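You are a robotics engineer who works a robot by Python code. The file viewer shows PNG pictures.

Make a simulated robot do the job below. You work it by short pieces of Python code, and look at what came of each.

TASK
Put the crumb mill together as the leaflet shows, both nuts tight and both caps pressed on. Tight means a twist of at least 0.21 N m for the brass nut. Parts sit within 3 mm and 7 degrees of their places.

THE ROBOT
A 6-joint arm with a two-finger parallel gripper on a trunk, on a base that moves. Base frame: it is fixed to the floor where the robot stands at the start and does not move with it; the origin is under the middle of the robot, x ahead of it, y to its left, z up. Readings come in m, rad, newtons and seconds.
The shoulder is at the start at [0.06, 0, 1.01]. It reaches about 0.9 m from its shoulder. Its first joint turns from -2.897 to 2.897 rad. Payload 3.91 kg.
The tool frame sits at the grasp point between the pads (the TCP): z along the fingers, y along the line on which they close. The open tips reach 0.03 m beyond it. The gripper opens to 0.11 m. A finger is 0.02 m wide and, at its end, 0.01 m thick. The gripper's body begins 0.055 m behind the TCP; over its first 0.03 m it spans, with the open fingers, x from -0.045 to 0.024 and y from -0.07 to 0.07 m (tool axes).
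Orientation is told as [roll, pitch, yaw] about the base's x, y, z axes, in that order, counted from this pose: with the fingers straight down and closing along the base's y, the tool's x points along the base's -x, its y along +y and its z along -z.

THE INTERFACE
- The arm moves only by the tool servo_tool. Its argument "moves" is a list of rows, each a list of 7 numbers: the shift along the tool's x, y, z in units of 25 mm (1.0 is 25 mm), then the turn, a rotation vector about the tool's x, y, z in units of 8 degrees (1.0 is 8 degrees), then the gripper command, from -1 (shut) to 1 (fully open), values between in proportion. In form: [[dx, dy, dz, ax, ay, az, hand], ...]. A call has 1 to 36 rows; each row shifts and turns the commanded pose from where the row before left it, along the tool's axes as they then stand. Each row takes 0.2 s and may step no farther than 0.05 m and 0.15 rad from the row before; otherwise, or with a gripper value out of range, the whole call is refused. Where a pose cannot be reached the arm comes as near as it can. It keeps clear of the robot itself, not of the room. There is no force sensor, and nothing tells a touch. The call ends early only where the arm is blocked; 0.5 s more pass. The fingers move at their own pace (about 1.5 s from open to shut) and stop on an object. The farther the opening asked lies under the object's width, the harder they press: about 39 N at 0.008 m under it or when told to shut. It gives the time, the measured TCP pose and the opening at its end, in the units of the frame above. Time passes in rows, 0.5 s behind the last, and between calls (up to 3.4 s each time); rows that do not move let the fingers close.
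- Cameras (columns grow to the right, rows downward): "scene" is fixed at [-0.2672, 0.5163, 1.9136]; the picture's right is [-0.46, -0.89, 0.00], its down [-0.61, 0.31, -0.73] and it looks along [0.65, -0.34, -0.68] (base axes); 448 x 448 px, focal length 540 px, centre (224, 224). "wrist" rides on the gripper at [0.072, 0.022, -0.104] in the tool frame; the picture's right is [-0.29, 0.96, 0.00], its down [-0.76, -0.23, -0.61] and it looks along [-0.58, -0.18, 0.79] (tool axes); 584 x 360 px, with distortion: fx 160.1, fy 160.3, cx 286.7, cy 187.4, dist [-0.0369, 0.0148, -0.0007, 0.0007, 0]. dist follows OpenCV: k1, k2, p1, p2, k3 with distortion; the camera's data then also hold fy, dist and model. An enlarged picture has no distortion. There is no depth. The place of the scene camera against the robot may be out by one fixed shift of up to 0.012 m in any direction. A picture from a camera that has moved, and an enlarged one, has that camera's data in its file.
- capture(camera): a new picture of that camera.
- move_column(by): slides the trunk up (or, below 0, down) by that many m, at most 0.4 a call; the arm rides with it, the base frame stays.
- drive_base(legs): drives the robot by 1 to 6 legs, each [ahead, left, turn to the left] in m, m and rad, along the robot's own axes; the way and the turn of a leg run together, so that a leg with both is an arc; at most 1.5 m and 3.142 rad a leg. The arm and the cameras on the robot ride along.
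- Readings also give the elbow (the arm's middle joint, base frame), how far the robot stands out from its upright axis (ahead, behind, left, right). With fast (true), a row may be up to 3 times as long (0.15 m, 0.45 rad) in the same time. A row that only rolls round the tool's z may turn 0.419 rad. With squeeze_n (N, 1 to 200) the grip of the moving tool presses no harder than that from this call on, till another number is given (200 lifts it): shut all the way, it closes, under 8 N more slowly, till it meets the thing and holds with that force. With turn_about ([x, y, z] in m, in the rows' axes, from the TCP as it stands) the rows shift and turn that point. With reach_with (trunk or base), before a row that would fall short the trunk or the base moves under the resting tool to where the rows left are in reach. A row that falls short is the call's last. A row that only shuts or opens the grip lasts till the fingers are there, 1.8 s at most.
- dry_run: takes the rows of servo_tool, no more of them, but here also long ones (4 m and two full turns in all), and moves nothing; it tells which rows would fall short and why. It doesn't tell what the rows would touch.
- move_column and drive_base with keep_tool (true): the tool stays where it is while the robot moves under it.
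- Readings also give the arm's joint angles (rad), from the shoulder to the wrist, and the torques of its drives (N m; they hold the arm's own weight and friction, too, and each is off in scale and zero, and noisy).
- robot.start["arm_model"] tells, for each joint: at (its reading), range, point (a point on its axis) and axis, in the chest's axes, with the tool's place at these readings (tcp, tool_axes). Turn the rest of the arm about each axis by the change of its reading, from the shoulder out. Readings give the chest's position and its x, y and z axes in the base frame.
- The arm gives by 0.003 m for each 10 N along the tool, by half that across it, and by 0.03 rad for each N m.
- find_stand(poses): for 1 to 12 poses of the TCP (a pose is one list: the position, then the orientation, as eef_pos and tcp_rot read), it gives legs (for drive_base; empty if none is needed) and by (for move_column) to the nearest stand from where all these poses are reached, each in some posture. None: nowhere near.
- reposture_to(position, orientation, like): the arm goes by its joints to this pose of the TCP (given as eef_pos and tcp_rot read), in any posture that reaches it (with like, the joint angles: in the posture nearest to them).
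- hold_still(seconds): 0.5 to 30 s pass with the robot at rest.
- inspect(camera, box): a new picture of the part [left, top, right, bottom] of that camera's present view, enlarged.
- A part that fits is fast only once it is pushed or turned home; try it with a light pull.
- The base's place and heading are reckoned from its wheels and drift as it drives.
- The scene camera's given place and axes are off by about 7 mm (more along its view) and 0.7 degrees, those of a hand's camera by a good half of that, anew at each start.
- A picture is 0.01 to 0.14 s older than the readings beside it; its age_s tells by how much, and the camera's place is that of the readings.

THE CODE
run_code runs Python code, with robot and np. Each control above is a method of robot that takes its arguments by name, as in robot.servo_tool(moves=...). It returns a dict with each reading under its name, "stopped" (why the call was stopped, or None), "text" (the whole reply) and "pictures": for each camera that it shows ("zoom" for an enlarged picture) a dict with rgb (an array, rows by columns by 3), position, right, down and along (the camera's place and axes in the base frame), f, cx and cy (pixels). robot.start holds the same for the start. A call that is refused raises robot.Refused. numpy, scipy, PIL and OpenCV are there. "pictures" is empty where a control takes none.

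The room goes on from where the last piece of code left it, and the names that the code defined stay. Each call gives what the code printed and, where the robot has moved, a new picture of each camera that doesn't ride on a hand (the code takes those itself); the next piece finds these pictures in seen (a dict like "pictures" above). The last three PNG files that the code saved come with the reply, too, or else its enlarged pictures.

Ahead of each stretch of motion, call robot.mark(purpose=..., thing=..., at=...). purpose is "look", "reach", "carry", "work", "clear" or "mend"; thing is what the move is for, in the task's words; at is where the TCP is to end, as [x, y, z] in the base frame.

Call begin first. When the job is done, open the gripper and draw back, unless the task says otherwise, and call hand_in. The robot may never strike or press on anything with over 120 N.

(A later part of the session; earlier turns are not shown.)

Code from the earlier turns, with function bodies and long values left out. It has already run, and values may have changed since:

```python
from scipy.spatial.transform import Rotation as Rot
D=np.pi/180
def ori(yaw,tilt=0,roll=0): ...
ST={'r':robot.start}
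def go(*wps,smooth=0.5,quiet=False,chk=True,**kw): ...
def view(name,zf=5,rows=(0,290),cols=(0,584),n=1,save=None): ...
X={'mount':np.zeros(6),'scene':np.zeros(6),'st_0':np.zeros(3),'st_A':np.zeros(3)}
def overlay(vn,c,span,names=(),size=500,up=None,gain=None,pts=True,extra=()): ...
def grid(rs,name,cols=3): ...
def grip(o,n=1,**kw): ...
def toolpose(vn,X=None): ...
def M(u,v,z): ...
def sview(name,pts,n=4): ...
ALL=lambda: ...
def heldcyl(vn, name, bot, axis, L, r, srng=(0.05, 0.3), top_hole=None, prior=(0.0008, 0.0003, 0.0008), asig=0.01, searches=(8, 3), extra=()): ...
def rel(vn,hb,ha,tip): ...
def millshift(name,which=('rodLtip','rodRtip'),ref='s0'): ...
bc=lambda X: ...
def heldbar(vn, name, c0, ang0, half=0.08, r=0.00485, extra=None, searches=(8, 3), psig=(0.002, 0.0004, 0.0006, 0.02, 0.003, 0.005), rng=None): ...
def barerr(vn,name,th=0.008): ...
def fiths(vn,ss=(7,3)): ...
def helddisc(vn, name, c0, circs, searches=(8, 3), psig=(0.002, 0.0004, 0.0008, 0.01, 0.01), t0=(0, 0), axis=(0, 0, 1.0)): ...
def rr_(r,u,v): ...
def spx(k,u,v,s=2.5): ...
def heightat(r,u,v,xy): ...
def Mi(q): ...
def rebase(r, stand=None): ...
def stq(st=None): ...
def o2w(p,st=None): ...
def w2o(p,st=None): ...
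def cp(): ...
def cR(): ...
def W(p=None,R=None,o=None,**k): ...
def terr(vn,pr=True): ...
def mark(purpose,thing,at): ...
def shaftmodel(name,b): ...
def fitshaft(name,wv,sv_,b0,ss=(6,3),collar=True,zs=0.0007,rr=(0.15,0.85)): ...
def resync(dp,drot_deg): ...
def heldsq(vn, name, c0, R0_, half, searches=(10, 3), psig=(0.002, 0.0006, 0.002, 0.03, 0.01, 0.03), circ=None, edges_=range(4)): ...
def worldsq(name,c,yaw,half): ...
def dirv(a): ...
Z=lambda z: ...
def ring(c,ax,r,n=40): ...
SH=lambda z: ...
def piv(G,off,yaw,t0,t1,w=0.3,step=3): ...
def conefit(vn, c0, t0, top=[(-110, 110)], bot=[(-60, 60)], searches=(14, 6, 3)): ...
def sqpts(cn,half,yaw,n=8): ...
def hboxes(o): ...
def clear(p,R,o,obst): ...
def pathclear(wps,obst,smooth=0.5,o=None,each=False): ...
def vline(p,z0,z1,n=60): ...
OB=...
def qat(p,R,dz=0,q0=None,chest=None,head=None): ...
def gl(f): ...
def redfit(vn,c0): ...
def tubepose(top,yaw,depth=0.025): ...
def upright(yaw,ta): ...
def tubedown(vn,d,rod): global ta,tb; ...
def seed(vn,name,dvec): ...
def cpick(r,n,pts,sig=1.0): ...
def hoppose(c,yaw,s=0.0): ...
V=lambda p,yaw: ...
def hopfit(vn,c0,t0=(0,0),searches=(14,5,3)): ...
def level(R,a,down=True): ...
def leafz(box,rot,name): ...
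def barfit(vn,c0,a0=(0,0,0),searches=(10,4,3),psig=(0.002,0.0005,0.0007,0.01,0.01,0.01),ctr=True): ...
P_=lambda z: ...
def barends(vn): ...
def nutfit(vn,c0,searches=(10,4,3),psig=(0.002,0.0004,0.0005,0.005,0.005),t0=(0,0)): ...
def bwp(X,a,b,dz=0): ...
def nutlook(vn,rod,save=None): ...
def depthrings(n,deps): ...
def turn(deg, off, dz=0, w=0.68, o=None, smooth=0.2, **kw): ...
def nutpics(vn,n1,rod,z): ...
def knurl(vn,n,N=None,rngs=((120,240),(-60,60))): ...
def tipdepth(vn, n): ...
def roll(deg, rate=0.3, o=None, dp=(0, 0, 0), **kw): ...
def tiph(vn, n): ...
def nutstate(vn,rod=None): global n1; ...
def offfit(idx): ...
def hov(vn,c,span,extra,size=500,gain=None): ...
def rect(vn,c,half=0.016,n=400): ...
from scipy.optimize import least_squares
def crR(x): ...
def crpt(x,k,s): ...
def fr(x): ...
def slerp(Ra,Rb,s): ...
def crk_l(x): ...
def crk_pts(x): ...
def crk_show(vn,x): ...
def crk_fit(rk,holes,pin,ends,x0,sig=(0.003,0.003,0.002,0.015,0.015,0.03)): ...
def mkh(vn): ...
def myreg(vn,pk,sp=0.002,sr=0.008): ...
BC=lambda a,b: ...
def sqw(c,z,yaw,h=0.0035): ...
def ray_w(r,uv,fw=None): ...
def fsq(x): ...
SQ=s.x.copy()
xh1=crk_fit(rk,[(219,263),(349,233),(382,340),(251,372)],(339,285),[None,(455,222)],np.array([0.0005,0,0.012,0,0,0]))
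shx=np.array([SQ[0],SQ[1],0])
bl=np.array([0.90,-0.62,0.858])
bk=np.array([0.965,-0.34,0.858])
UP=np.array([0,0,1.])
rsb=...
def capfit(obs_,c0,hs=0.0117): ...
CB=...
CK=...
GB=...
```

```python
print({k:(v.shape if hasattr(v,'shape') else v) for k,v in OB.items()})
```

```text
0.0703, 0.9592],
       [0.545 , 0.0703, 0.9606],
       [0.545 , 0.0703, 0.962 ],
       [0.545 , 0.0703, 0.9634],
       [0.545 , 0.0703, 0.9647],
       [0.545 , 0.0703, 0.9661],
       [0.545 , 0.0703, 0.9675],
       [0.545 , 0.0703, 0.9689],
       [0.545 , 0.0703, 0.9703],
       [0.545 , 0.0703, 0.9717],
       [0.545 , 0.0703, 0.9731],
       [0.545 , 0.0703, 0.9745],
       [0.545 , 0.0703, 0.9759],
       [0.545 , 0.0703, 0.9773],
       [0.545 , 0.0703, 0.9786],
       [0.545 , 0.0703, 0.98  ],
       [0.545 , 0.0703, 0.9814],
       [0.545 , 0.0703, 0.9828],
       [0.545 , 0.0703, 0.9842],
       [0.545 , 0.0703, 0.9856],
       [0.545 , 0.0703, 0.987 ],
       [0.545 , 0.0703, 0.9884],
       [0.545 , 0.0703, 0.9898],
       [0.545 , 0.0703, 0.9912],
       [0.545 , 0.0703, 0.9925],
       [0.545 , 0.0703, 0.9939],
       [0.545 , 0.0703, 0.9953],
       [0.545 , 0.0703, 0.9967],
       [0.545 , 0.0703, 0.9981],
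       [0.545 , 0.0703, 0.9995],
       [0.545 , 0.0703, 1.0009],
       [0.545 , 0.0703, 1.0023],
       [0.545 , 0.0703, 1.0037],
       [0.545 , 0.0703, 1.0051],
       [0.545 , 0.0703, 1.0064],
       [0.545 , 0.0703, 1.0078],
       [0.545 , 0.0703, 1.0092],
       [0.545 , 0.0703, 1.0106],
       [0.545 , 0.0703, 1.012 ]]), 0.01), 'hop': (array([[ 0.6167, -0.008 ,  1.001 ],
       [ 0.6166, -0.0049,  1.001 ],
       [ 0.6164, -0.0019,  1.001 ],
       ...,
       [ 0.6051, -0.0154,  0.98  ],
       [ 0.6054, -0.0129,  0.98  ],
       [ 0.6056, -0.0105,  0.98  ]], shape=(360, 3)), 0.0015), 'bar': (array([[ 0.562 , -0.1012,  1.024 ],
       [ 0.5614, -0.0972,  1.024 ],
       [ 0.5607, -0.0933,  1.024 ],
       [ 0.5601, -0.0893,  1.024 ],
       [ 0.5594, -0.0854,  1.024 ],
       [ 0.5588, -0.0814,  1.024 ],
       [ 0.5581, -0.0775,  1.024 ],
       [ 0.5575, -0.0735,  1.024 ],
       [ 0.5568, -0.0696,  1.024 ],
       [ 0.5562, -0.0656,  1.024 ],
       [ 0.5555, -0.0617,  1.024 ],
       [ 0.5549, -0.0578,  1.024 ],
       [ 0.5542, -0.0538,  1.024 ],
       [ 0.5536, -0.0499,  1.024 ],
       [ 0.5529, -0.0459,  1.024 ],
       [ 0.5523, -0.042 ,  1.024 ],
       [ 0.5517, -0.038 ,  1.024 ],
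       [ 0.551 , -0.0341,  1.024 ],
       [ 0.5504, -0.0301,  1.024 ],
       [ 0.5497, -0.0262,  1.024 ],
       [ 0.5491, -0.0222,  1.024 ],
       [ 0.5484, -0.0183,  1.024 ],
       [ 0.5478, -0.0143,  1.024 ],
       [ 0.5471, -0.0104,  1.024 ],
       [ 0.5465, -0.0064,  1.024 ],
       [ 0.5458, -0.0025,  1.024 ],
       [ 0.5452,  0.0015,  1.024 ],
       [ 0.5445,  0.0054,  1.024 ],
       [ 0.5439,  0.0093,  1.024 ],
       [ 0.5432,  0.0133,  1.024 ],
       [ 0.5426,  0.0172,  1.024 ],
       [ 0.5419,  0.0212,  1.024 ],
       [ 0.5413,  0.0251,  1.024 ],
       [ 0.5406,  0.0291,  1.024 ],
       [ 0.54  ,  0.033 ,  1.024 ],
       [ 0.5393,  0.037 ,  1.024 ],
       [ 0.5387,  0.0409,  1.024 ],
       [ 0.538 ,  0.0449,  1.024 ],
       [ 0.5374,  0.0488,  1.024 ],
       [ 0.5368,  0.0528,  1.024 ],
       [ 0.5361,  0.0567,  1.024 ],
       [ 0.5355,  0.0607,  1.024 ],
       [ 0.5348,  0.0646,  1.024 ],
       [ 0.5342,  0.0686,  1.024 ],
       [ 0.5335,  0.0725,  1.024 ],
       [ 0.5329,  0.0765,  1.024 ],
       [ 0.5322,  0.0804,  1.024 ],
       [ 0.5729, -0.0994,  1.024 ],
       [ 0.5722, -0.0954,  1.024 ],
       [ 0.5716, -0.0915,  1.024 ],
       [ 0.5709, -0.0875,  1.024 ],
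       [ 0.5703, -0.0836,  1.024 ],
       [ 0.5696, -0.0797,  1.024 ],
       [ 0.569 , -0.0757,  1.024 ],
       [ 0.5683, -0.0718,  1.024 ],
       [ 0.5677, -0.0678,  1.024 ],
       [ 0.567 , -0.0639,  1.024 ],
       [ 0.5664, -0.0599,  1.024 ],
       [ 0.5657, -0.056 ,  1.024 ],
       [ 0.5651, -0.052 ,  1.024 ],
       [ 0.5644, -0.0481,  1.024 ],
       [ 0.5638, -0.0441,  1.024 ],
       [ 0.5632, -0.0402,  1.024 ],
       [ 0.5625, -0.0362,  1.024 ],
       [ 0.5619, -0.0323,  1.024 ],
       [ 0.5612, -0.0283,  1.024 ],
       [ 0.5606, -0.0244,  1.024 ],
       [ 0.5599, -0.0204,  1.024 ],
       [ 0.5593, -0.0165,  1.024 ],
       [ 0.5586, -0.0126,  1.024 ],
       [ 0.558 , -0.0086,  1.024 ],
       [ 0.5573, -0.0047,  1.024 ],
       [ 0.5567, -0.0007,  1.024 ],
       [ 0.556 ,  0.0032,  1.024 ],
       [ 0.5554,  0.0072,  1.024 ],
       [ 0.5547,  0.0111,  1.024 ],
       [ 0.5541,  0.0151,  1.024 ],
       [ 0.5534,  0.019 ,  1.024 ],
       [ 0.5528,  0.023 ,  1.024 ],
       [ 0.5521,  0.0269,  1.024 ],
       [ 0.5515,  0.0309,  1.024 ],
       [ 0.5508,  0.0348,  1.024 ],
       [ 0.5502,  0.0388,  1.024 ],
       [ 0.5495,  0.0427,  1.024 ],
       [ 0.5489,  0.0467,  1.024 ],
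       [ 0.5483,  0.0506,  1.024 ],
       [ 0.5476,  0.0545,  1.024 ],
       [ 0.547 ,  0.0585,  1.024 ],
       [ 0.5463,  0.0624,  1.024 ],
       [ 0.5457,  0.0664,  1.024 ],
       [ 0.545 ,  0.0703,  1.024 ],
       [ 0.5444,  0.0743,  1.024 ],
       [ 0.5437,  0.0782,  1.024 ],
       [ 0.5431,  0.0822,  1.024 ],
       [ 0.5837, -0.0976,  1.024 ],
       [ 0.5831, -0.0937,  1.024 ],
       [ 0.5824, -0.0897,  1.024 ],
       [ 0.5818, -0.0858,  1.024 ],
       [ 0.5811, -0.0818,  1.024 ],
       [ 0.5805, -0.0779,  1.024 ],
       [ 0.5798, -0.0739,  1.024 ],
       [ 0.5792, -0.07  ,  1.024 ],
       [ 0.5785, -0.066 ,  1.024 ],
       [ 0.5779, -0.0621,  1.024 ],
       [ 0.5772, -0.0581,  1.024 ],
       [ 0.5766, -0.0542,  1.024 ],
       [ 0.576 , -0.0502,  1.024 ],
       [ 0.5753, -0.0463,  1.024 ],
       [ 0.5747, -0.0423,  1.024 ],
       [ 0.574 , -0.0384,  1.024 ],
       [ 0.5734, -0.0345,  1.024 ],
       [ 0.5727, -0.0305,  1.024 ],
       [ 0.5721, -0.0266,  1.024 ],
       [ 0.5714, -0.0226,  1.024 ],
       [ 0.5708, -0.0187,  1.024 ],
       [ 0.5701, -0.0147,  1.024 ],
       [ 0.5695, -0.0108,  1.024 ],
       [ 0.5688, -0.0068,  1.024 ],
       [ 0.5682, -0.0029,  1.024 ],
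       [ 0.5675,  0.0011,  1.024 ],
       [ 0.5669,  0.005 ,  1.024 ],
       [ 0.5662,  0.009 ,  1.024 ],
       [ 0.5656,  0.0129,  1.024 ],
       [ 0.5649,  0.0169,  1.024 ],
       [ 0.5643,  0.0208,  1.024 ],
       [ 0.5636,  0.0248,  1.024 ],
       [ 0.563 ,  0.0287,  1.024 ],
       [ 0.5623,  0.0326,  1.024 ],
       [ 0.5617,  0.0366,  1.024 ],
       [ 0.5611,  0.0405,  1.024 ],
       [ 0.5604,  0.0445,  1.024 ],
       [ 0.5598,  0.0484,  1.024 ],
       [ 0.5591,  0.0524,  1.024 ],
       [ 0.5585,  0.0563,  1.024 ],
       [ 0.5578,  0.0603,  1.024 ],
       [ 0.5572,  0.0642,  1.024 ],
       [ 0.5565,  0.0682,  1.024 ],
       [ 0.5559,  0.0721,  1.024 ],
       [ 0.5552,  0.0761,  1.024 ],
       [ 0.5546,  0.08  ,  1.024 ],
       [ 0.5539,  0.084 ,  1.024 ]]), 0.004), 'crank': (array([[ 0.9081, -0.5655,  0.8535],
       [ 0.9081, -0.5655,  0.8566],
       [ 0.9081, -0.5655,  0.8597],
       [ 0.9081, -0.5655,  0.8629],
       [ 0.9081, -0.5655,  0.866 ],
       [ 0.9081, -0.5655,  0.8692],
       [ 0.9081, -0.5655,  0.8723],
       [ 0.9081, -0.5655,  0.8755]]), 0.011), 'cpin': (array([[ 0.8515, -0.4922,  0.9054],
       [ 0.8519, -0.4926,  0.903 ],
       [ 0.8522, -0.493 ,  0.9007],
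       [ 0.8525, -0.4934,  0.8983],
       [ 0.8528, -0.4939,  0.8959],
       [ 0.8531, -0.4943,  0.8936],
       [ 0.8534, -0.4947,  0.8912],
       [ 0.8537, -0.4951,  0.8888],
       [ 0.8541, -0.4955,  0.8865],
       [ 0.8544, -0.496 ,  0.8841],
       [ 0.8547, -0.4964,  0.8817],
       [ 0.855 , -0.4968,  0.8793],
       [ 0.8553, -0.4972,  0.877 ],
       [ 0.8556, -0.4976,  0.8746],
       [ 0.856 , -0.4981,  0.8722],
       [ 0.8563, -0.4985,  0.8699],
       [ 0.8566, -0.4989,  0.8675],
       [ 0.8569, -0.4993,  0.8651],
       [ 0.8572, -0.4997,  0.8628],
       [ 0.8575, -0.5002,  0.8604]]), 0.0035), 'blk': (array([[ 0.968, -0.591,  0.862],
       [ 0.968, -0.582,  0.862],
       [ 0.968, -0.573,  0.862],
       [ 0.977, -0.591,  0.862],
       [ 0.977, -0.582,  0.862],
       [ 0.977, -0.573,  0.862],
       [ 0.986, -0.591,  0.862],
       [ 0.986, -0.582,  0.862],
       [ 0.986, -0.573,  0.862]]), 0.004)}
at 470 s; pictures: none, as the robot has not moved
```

```python
def seg(a,b,n=30): return np.linspace(np.array(a,float),np.array(b,float),n)
cdir=np.array([np.cos(np.radians(-83.7)),np.sin(np.radians(-83.7)),0]); PIN=shx+cdir*0.0841
OB['crank']=(seg(shx+Z(1.0615)+cdir*0.015,shx+Z(1.0615)+cdir*0.09),0.009); OB['cpin']=(seg(PIN+Z(1.066),PIN+Z(1.114)),0.0035); OB['hub']=(seg(shx+Z(1.04),shx+Z(1.056)),0.011)
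OB['wall']=(np.array([M(u,-0.767,z) for u in np.arange(-0.1,0.45,0.01) for z in np.arange(0.85,1.25,0.01)]),0.0)
OB['wgrip']=(seg(np.r_[GB[:2],0.85],np.r_[GB[:2],0.8865]),0.013)
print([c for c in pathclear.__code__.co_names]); 
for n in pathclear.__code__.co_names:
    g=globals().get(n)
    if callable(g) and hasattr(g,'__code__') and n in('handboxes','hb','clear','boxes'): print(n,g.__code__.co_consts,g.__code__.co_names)
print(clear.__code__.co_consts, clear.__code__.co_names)
print(M(0,-0.767,0),M(0.3,-0.767,0))
```

```text
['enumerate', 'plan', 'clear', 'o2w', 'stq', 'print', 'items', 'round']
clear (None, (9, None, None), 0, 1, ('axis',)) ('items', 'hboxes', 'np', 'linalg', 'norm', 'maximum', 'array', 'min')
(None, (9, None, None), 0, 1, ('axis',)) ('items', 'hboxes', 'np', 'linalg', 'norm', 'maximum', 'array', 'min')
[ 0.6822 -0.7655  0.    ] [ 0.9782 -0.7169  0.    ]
at 470 s; pictures: none, as the robot has not moved
```

```python
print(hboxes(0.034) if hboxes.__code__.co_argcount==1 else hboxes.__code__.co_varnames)
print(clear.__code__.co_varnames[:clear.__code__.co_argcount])
for yw in (-60,-40,-20,0,9,20):
    print(yw,{k:(round(float(v[0]),1),v[1]) if isinstance(v,tuple) else v for k,v in clear(np.r_[CB[:2],0.879],ori(yw),0.034,{k:OB[k] for k in('wall','blk','wgrip')}).items()})
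```

```text
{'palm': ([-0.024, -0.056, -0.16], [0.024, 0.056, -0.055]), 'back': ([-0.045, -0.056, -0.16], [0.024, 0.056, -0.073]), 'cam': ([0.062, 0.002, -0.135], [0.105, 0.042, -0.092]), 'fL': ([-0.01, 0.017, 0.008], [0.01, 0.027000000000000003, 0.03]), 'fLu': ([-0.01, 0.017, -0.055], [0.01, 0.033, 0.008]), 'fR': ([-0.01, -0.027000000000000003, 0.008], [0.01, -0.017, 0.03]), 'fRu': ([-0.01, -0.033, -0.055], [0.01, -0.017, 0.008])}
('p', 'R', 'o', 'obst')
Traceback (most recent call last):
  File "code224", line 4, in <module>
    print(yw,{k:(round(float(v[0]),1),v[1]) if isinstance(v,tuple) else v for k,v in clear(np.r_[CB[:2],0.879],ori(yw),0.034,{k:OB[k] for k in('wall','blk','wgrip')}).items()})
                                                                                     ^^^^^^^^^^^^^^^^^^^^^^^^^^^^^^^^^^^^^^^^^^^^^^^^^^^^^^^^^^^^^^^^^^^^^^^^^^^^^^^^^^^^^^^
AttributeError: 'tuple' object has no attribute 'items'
at 470 s; pictures: none, as the robot has not moved
```

```python
p0=cp().copy(); Rn=cR().copy(); Rb=ori(9)
pb=np.r_[CB[:2],0.8792]+np.array([0.0025,0.001,0.002])   # tracking lag seen on this board
wps=[W(p0+Z(0.045),Rn,0.036,v=0.12),W(p0+np.array([0.035,-0.015,0.082]),ori(88),0.036,v=0.2),W(np.array([0.70,-0.16,1.14]),ori(65),0.036,v=0.24),
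     W(np.array([0.87,-0.52,1.02]),ori(20),0.036,v=0.24),W(pb+np.array([-0.002,0.008,0.065]),Rb,0.036,v=0.2),W(pb+Z(0.025),Rb,0.036,v=0.08)]
pathclear(wps,{k:OB[k] for k in('pin','crank','cpin','wall','blk','wgrip')},0.5,o=0.036)
mark('clear','red crank',p0+Z(0.045))
grip(0.036)
mark('reach','blue cap',pb)
go(*wps)
view('v135',save='a.png'); mkh('v135'); sview('s135',[SH(1.06),PIN+Z(1.09)])
grid([hov('v135',np.array([0,0,0.045]),0.05,[ring(np.array([0,0,0.0435]),UP,0.0088),ring(np.array([0,0,0.055]),UP,0.0088)],600,1.3),overlay('s135',(shx+PIN)/2+Z(1.07),0.14,size=600,gain=1.4,pts=False)],'b.png',2)
```

```text
{'pin': (np.float64(13.6), 'fR', 0), 'crank': (np.float64(9.5), 'fR', 0), 'cpin': (np.float64(35.0), 'fL', 5), 'wall': (np.float64(49.7), 'back', 23), 'blk': (np.float64(49.4), 'fL', 23), 'wgrip': (np.float64(98.1), 'fL', 21)}
#195 t 470.3  cmd [ 0.5569 -0.0143  1.076 ] err mm [-0.1  1.2 -0.9] deg [ 0.2  -0.21 -0.25] open 0.0356 
   q [-1.0, 0.644, 0.0, 1.223, 0.0, 1.267, -0.7] tq [0.56, -18.49, 0.38, -7.03, -0.15, 0.05, -0.22] chest [0.2182, -0.4387, 1.0998]
rows 24 ik err 0.0 max dq 0.09 qmin [-1.    0.56  0.    0.6   0.    1.27 -0.71] qmax [ 0.3   1.27  0.    1.23  0.    1.47 -0.44]
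#196 t 476.3  cmd [ 0.8988 -0.6344  0.9062] err mm [-3.3 -0.7 -2.5] deg [ 0.18 -0.03 -0.37] open 0.0356 
   q [0.298, 1.244, 0.0, 0.644, 0.003, 1.25, -0.44] tq [0.69, -26.66, 0.65, -7.02, -0.2, 0.01, -0.19] chest [0.2202, -0.4401, 1.0995]
at 476 s; pictures: scene, a.png, b.png
```

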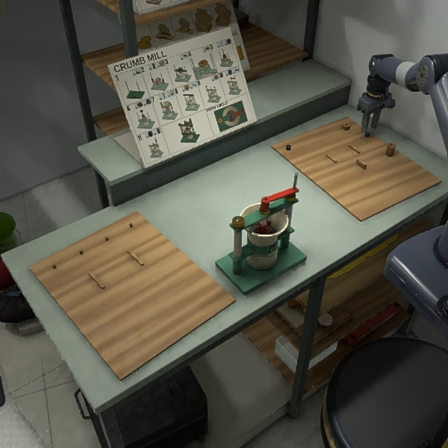

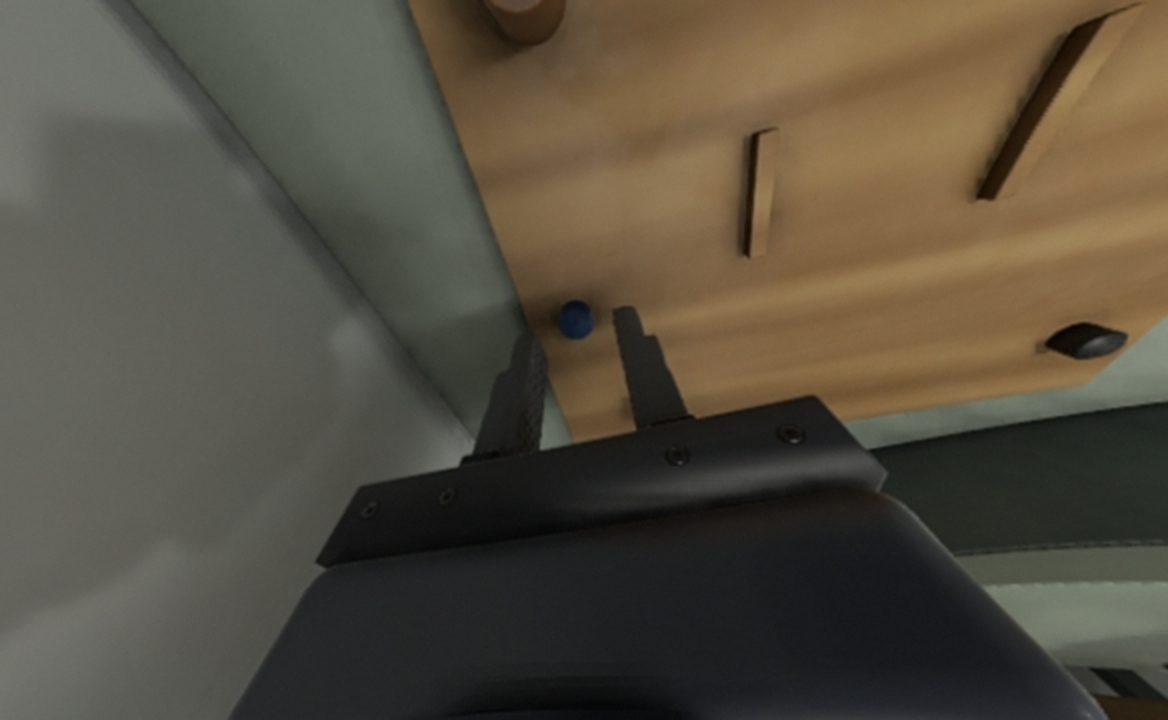

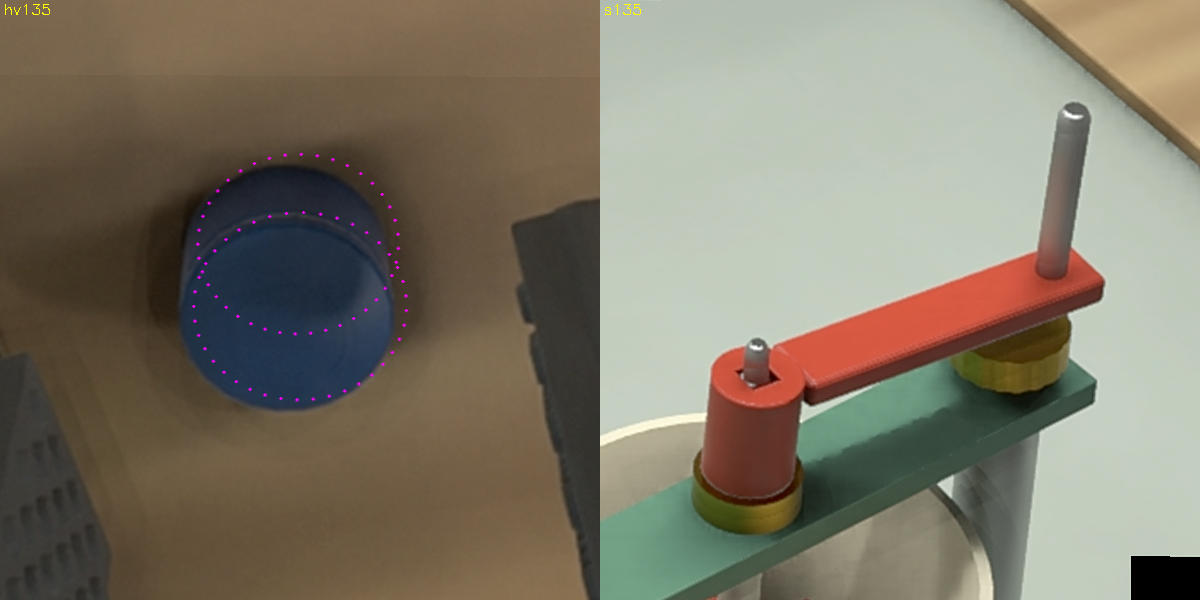

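```python
CC={'S':(0,0.0088,[(105,255)]),'B':(0.0115,0.0087,[(-65,65)])}
def capin(vn,c0,searches=(6,3),psig=(0.001,0.001,0.0007,0.01,0.01),circs=None,gain=1.6):
    helddisc(vn,'Hcp',np.array(c0,float),circs or CC,searches=searches,psig=psig)
    c=X['Hcp'][:3].copy()
    return c,hov(vn,c+np.array([0,0,0.004]),0.04,[ring(c,UP,0.0088),ring(c+np.array([0,0,0.0115]),UP,0.0087)],600,gain)
cb_,r_=capin('v135',[-0.0006,-0.0013,0.0435]); grid([r_],'b.png',1)
```

```text
no edges hv135 HcpB
no edges hv135 HcpB
Hcp [-0.76 -1.34 43.55 -0.21  1.21] +- [0.38 0.12 0.62 9.89 9.97]
cost 1.2 n 21 bad: {}
at 476 s; pictures: b.png
```

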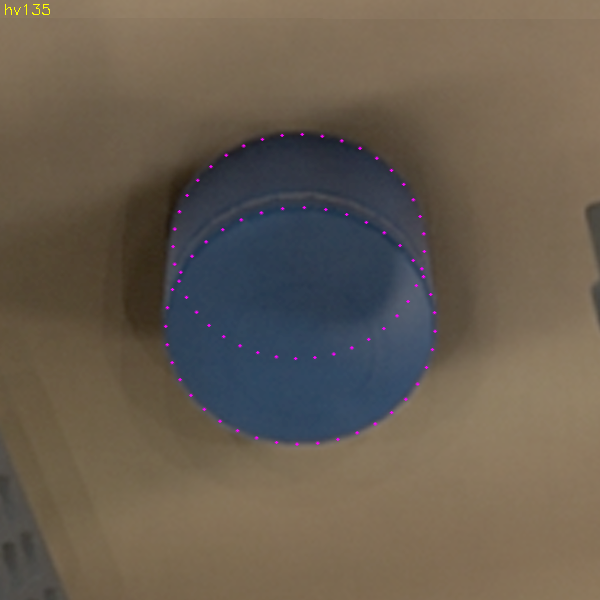

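```python
p=cp()+cR()@np.array([-0.0008,-0.0013,0.0234])
mark('reach','blue cap',p)
go(W(cp()+cR()@np.array([-0.0008,-0.0013,0.010]),cR(),0.032,v=0.05),W(p,cR(),0.028,v=0.04))
grip(0.008,squeeze_n=35)
view('v136',rows=(110,230),cols=(230,350)); mkh('v136')
cb1,r_=capin('v136',[0,0,0.020]); grid([r_],'b.png',1)
```

```text
rows 6 ik err 0.0 max dq 0.03 qmin [ 0.3   1.26  0.    0.61  0.    1.24 -0.44] qmax [ 0.3   1.3   0.    0.62  0.    1.26 -0.44]
#197 t 477.8  cmd [ 0.8997 -0.6356  0.8828] err mm [-4.  -0.2 -2.4] deg [ 0.16  0.08 -0.37] open 0.0279 
   q [0.3, 1.288, 0.0, 0.634, 0.003, 1.22, -0.442] tq [0.84, -25.85, 0.26, -7.26, -0.25, -0.06, -0.16] chest [0.2202, -0.4401, 1.0995]
#198 t 478.8  cmd [ 0.8997 -0.6356  0.8828] err mm [-3.7 -0.5 -2. ] deg [ 0.14  0.25 -0.37] open 0.0168 
   q [0.3, 1.292, 0.0, 0.625, 0.002, 1.229, -0.442] tq [0.1, -25.79, 0.45, -7.16, -0.27, 0.19, -0.1] chest [0.2201, -0.4401, 1.0995]
no edges hv136 HcpB
no edges hv136 HcpB
Hcp [-0.89 -0.08 20.01 -2.16  1.06] +- [ 0.47  0.15  0.65 10.24 10.02]
cost 6.3 n 19 bad: {('hv136', 'HcpS0'): 1.5}
at 479 s; pictures: scene, b.png
```

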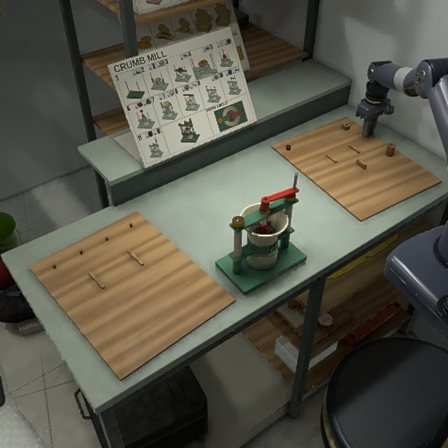

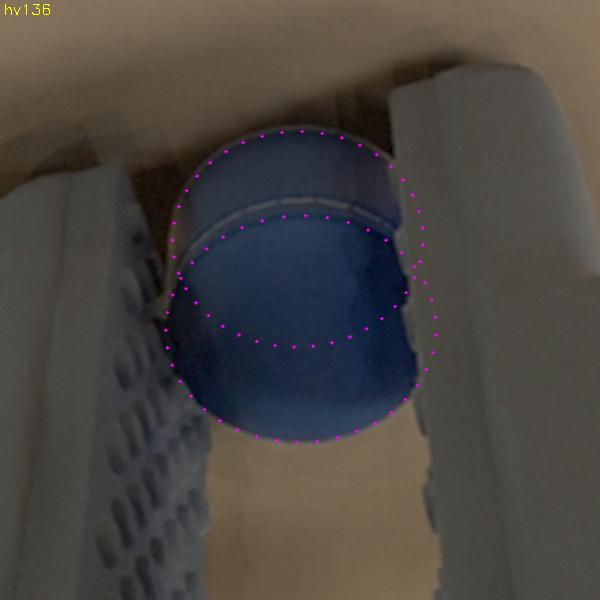

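```python
p0=cp().copy(); Rf=ori(20); pf=shx+Z(1.129)-Rf@np.array([cb1[0],cb1[1],0])+np.array([-0.001,0,0])
wps=[W(p0+Z(0.03),cR(),0.008,v=0.1),W(p0+np.array([-0.03,0.07,0.12]),ori(10),0.008,v=0.22),W(np.array([0.72,-0.20,1.14]),ori(16),0.008,v=0.24),
     W(pf+np.array([0.03,-0.018,0.022]),Rf,0.008,v=0.2),W(pf,Rf,0.008,v=0.07)]
pathclear(wps,{k:OB[k] for k in('pin','crank','cpin','wall','blk','wgrip')},0.5,o=0.018)
mark('carry','blue cap',shx+Z(1.097))
go(*wps)
view('v137',save='a.png'); mkh('v137'); sview('s137',[SH(1.08)])
cb2,r_=capin('v137',cb1)
tp,tR=toolpose('v137'); capb=tp+tR@(cb2+np.array([0,0,0.0115])); print(tp,capb, Rot.from_matrix(tR@Rf.T).as_rotvec()/D)
TIPW=shx+Z(SQ[5]); HT=shx+Z(1.0655)
ra=overlay('v137',shx+Z(1.075),0.05,size=600,gain=1.3,pts=False,extra=[ring(TIPW,UP,0.0019),ring(HT,UP,0.011)])
rb=overlay('s137',shx+Z(1.085),0.06,size=600,gain=1.4,pts=False,extra=[ring(TIPW,UP,0.0019),ring(capb,UP,0.0088),ring(HT,UP,0.011)])
grid([r_,ra,rb],'b.png',3)
```

```text
{'pin': (np.float64(23.7), 'fR', 23), 'crank': (np.float64(28.5), 'fR', 23), 'cpin': (np.float64(36.4), 'fR', 18), 'wall': (np.float64(48.4), 'back', 0), 'blk': (np.float64(46.7), 'fL', 0), 'wgrip': (np.float64(80.9), 'cam', 0)}
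rows 24 ik err 0.0 max dq 0.1 qmin [-1.    0.54  0.    0.61  0.    1.24 -0.44] qmax [0.3  1.29 0.   1.22 0.   1.46 0.66]
#199 t 484.5  cmd [ 0.5561 -0.0153  1.129 ] err mm [-0.1  0.3 -1.1] deg [ 0.15 -0.07 -0.37] open 0.0168 
   q [-1.0, 0.597, 0.0, 1.134, 0.0, 1.407, 0.667] tq [0.81, -18.53, 0.42, -7.45, -0.13, 0.02, -0.21] chest [0.2189, -0.4381, 1.0992]
Hcp [-1.01 -0.36 19.95  3.61 62.64] +- [0.38 0.12 0.57 5.06 5.38]
cost 17.0 n 28 bad: {('hv137', 'HcpB0'): 2.2, 'p': 2.8}
[ 0.5557 -0.0082  1.1279] [ 0.5568 -0.0081  1.0964] [ 0.0729 -0.0562 -0.2791]
at 485 s; pictures: scene, a.png, b.png
```

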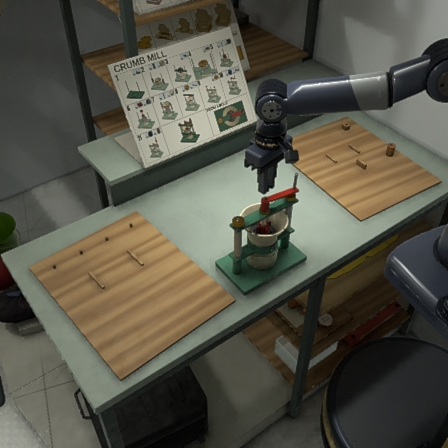

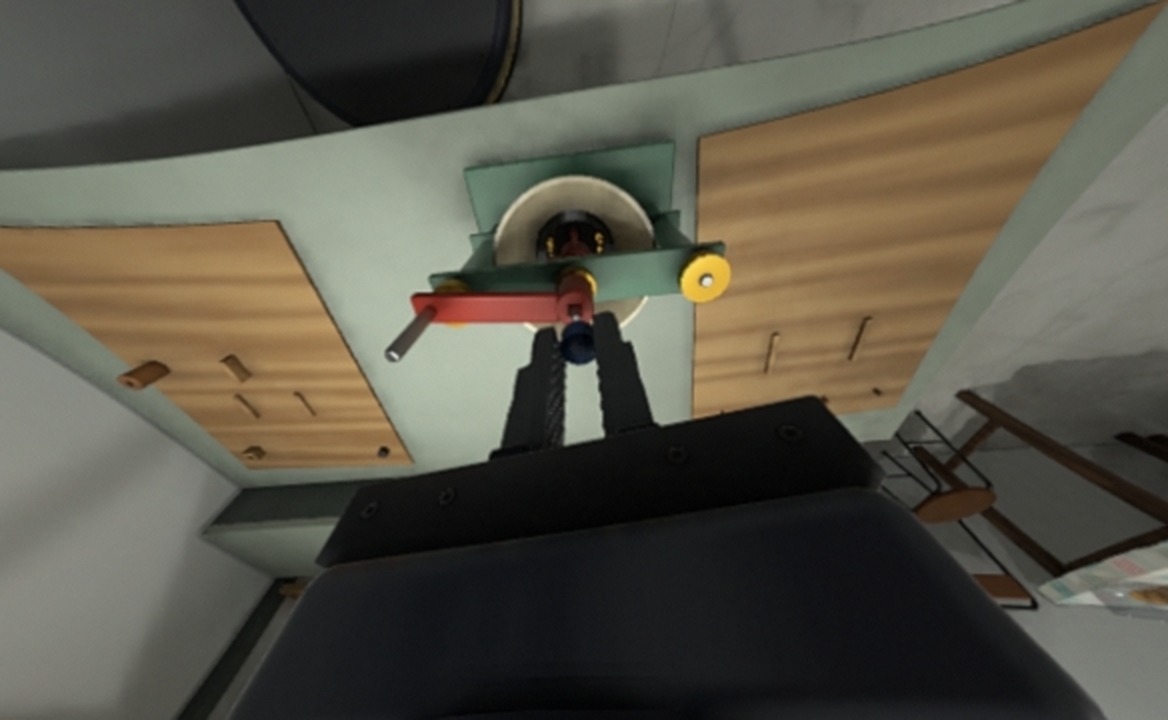

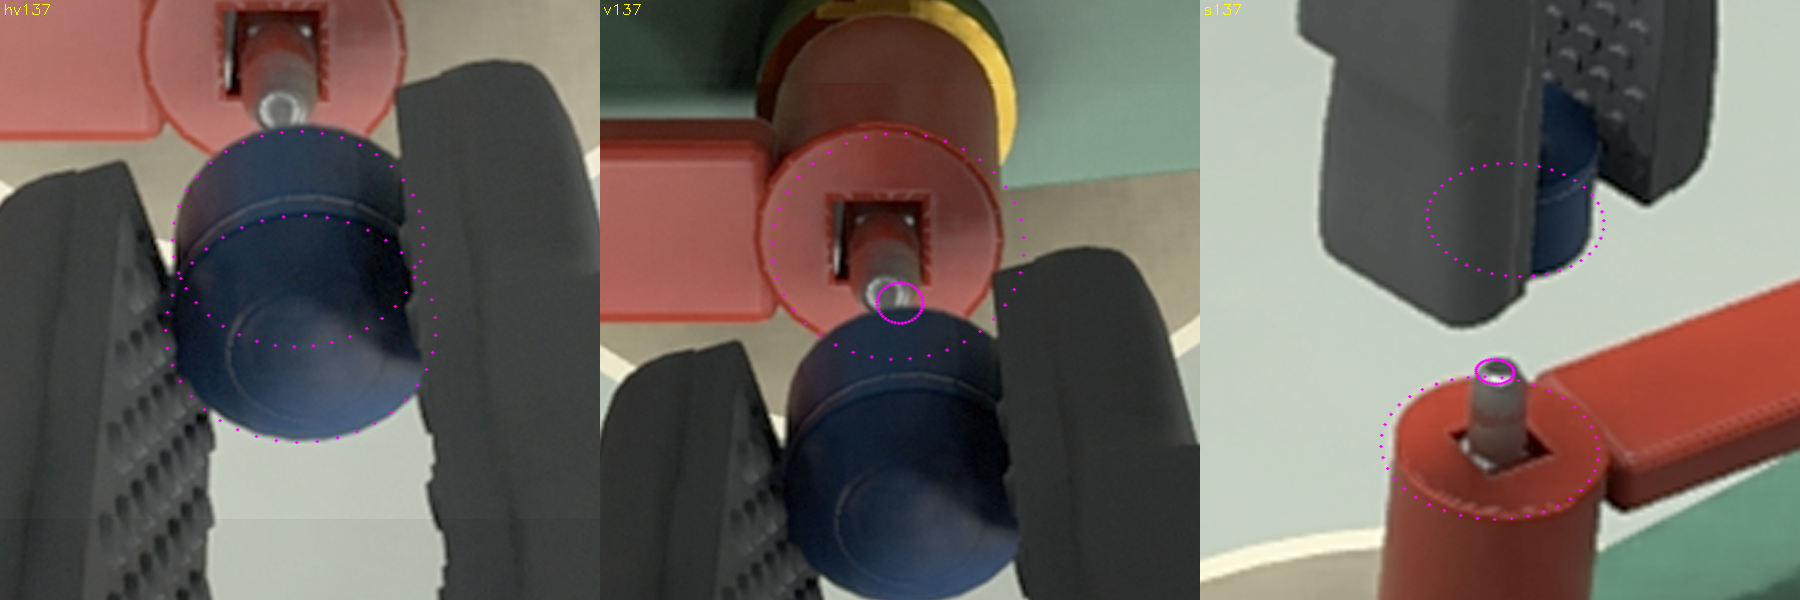

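```python
sview('s137b',[SH(1.085)],n=6)
rb=overlay('s137b',shx+Z(1.085),0.045,size=900,gain=1.6,pts=False,up=UP)
ra=hov('v137',np.array([0,0,0.036]),0.04,[],900,1.8)
grid([ra,rb],'b.png',2)
```

```text
at 485 s; pictures: b.png
```

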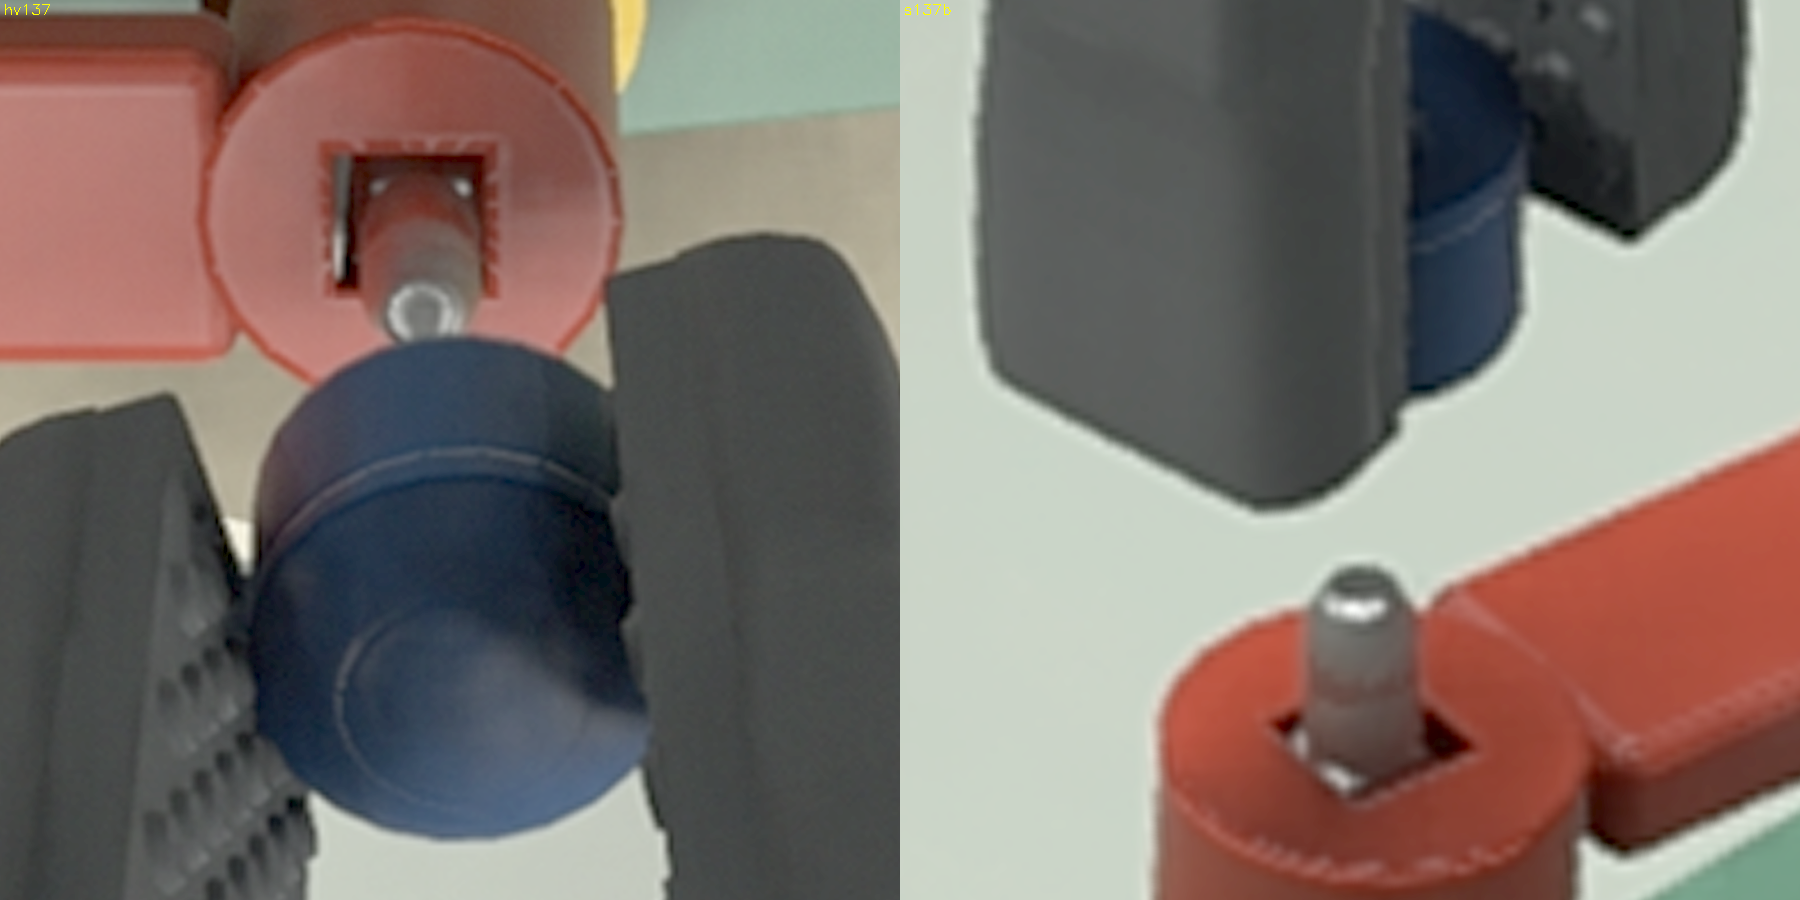

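```python
p1=cp()+cR()@np.array([-0.0004,-0.0014,0.0])
go(W(p1-Z(0.009),cR(),0.008,v=0.05),W(p1-Z(0.0235),cR(),0.008,v=0.025))
view('v138',rows=(110,230),cols=(230,350)); mkh('v138'); sview('s138',[SH(1.08)],n=5)
rb=overlay('s138',shx+Z(1.075),0.045,size=800,gain=1.6,pts=False,up=UP)
ra=hov('v138',np.array([0,0,0.030]),0.04,[ring(cb1+np.array([0.0001,0,0]),UP,0.0088),ring(cb1+np.array([0.0001,0,0.012]),UP,0.0087)],800,1.8)
grid([ra,rb],'b.png',2)
```

```text
rows 7 ik err 0.0 max dq 0.02 qmin [-1.    0.6   0.    1.14  0.    1.35  0.66] qmax [-1.    0.61  0.    1.18  0.    1.4   0.66]
#200 t 486.0  cmd [ 0.557  -0.0165  1.1055] err mm [ 0.9  0.4 -0.6] deg [ 0.04 -0.11 -0.37] open 0.0168 
   q [-0.997, 0.613, 0.0, 1.182, 0.0, 1.344, 0.663] tq [0.59, -18.58, 0.39, -7.55, -0.16, -0.06, -0.16] chest [0.2189, -0.438, 1.0992]
at 486 s; pictures: scene, b.png
```

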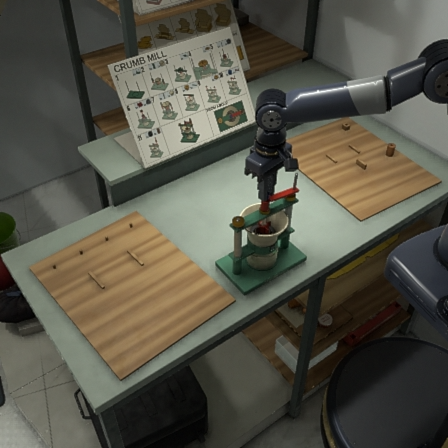

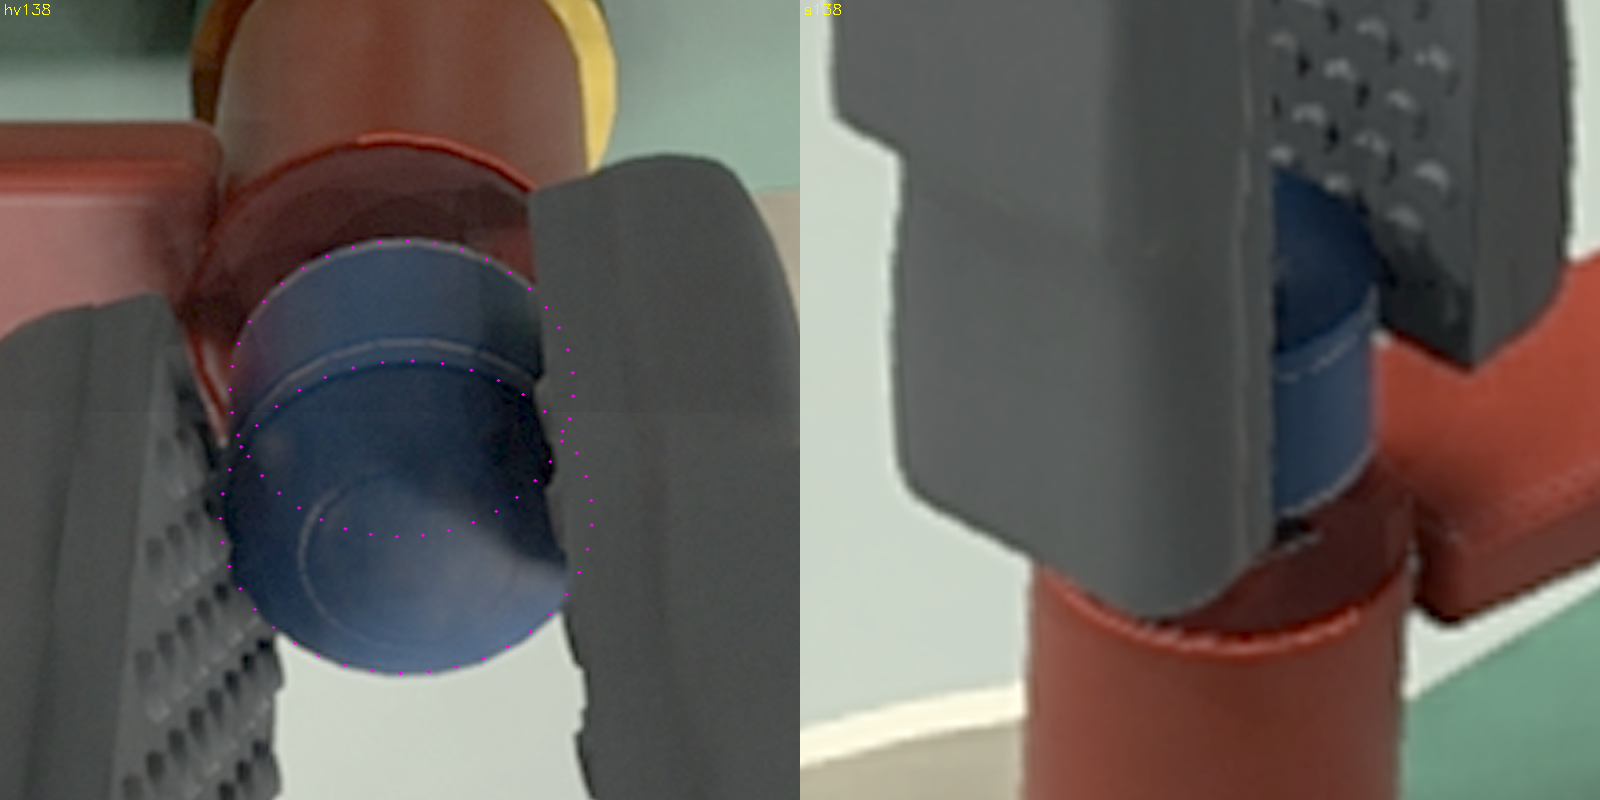

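```python
mark('work','blue cap',cp()-Z(0.0075))
zs=ST['r']['eef_pos'][2]
go(W(cp()-Z(0.012),cR(),0.008,v=0.012))
print('went down mm',(zs-ST['r']['eef_pos'][2])*1000)
def capcheck(n,c,cw,gain=1.8):
    view('v%s'%n,rows=(110,230),cols=(230,350)); mkh('v%s'%n); sview('s%s'%n,[cw],n=5)
    rb=overlay('s%s'%n,cw,0.045,size=800,gain=1.6,pts=False,up=UP)
    ra=hov('v%s'%n,np.array([0,0,0.030]),0.04,[ring(c,UP,0.0088),ring(c+np.array([0,0,0.012]),UP,0.0087)],800,gain)
    grid([ra,rb],'b.png',2); return ra,rb
_=capcheck(139,cb1+np.array([0.0001,0,0]),shx+Z(1.075))
```

```text
rows 8 ik err 0.0 max dq 0.01 qmin [-1.    0.61  0.    1.18  0.    1.31  0.66] qmax [-1.    0.62  0.    1.2   0.    1.35  0.66]
#201 t 487.7  cmd [ 0.557  -0.0165  1.0935] err mm [0.2 1.7 3.8] deg [ 0.44 -0.21 -0.31] open 0.0168 
   q [-0.997, 0.62, 0.0, 1.196, 0.002, 1.316, 0.663] tq [-0.05, -11.81, 0.26, -3.74, -0.32, 0.2, -0.07] chest [0.2186, -0.4384, 1.0994]
went down mm 7.600000000000051
at 488 s; pictures: scene, b.png
```

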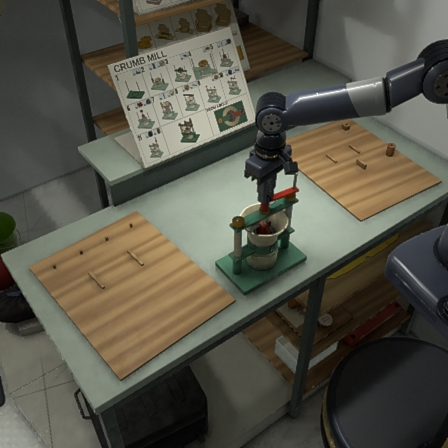

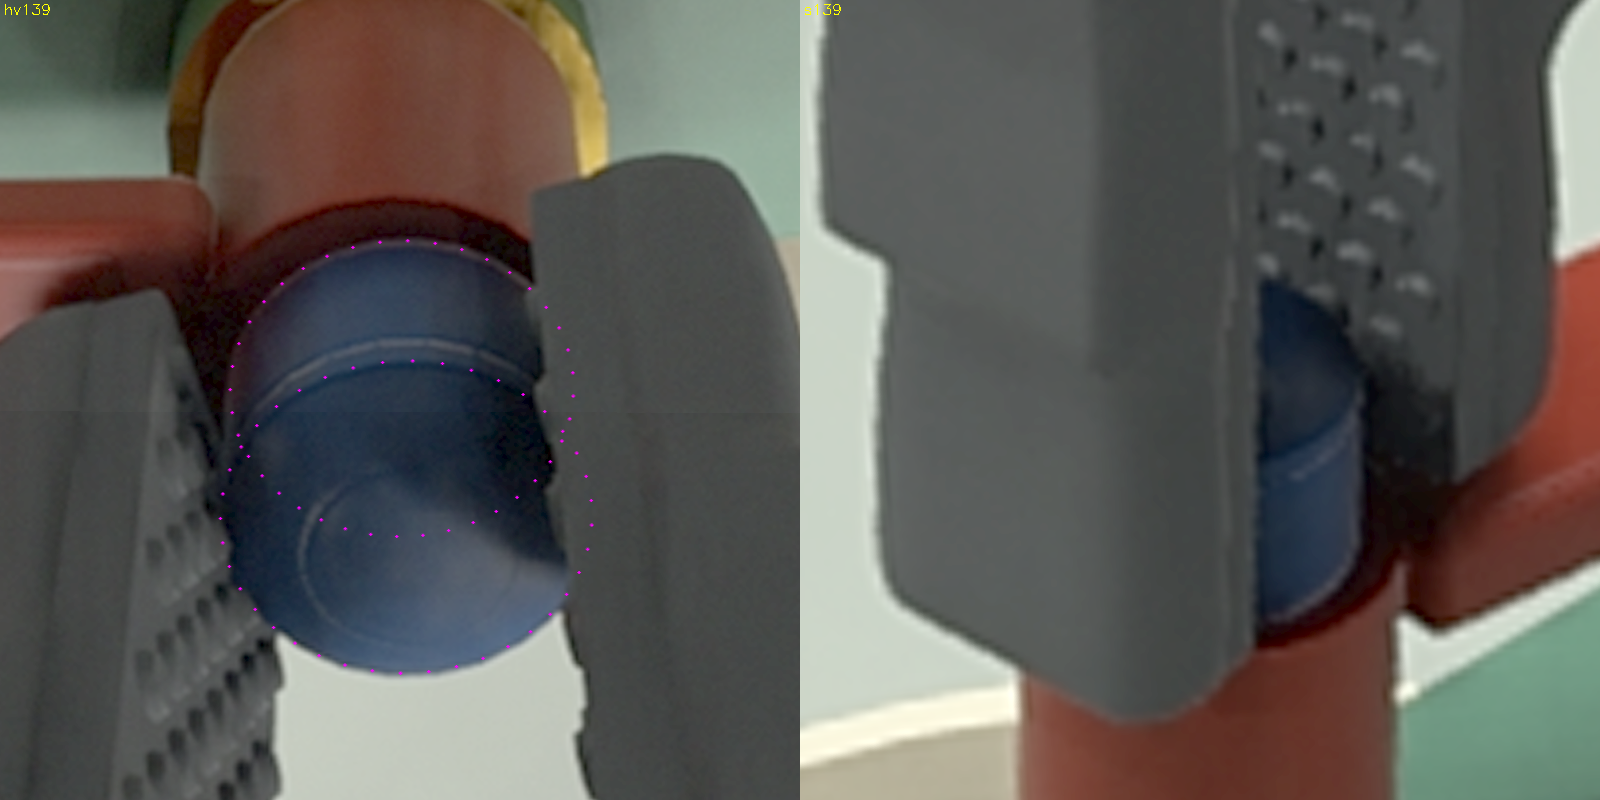

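```python
zs=ST['r']['eef_pos'][2]
go(W(cp()-Z(0.0045),cR(),0.008,v=0.012))
print('went down mm',(zs-ST['r']['eef_pos'][2])*1000)
_=capcheck(140,cb1+np.array([0.0001,0,0]),shx+Z(1.075))
```

```text
rows 5 ik err 0.0 max dq 0.01 qmin [-1.    0.62  0.    1.2   0.    1.3   0.66] qmax [-1.    0.63  0.    1.21  0.    1.31  0.66]
#202 t 488.9  cmd [ 0.557  -0.0165  1.089 ] err mm [0.5 1.6 8.3] deg [ 0.56 -0.41 -0.25] open 0.0168 
   q [-0.997, 0.621, 0.0, 1.194, 0.0, 1.316, 0.663] tq [0.76, -7.97, 0.45, -1.24, -0.24, 0.05, -0.14] chest [0.2187, -0.4404, 1.0996]
went down mm 0.0
at 489 s; pictures: scene, b.png
```

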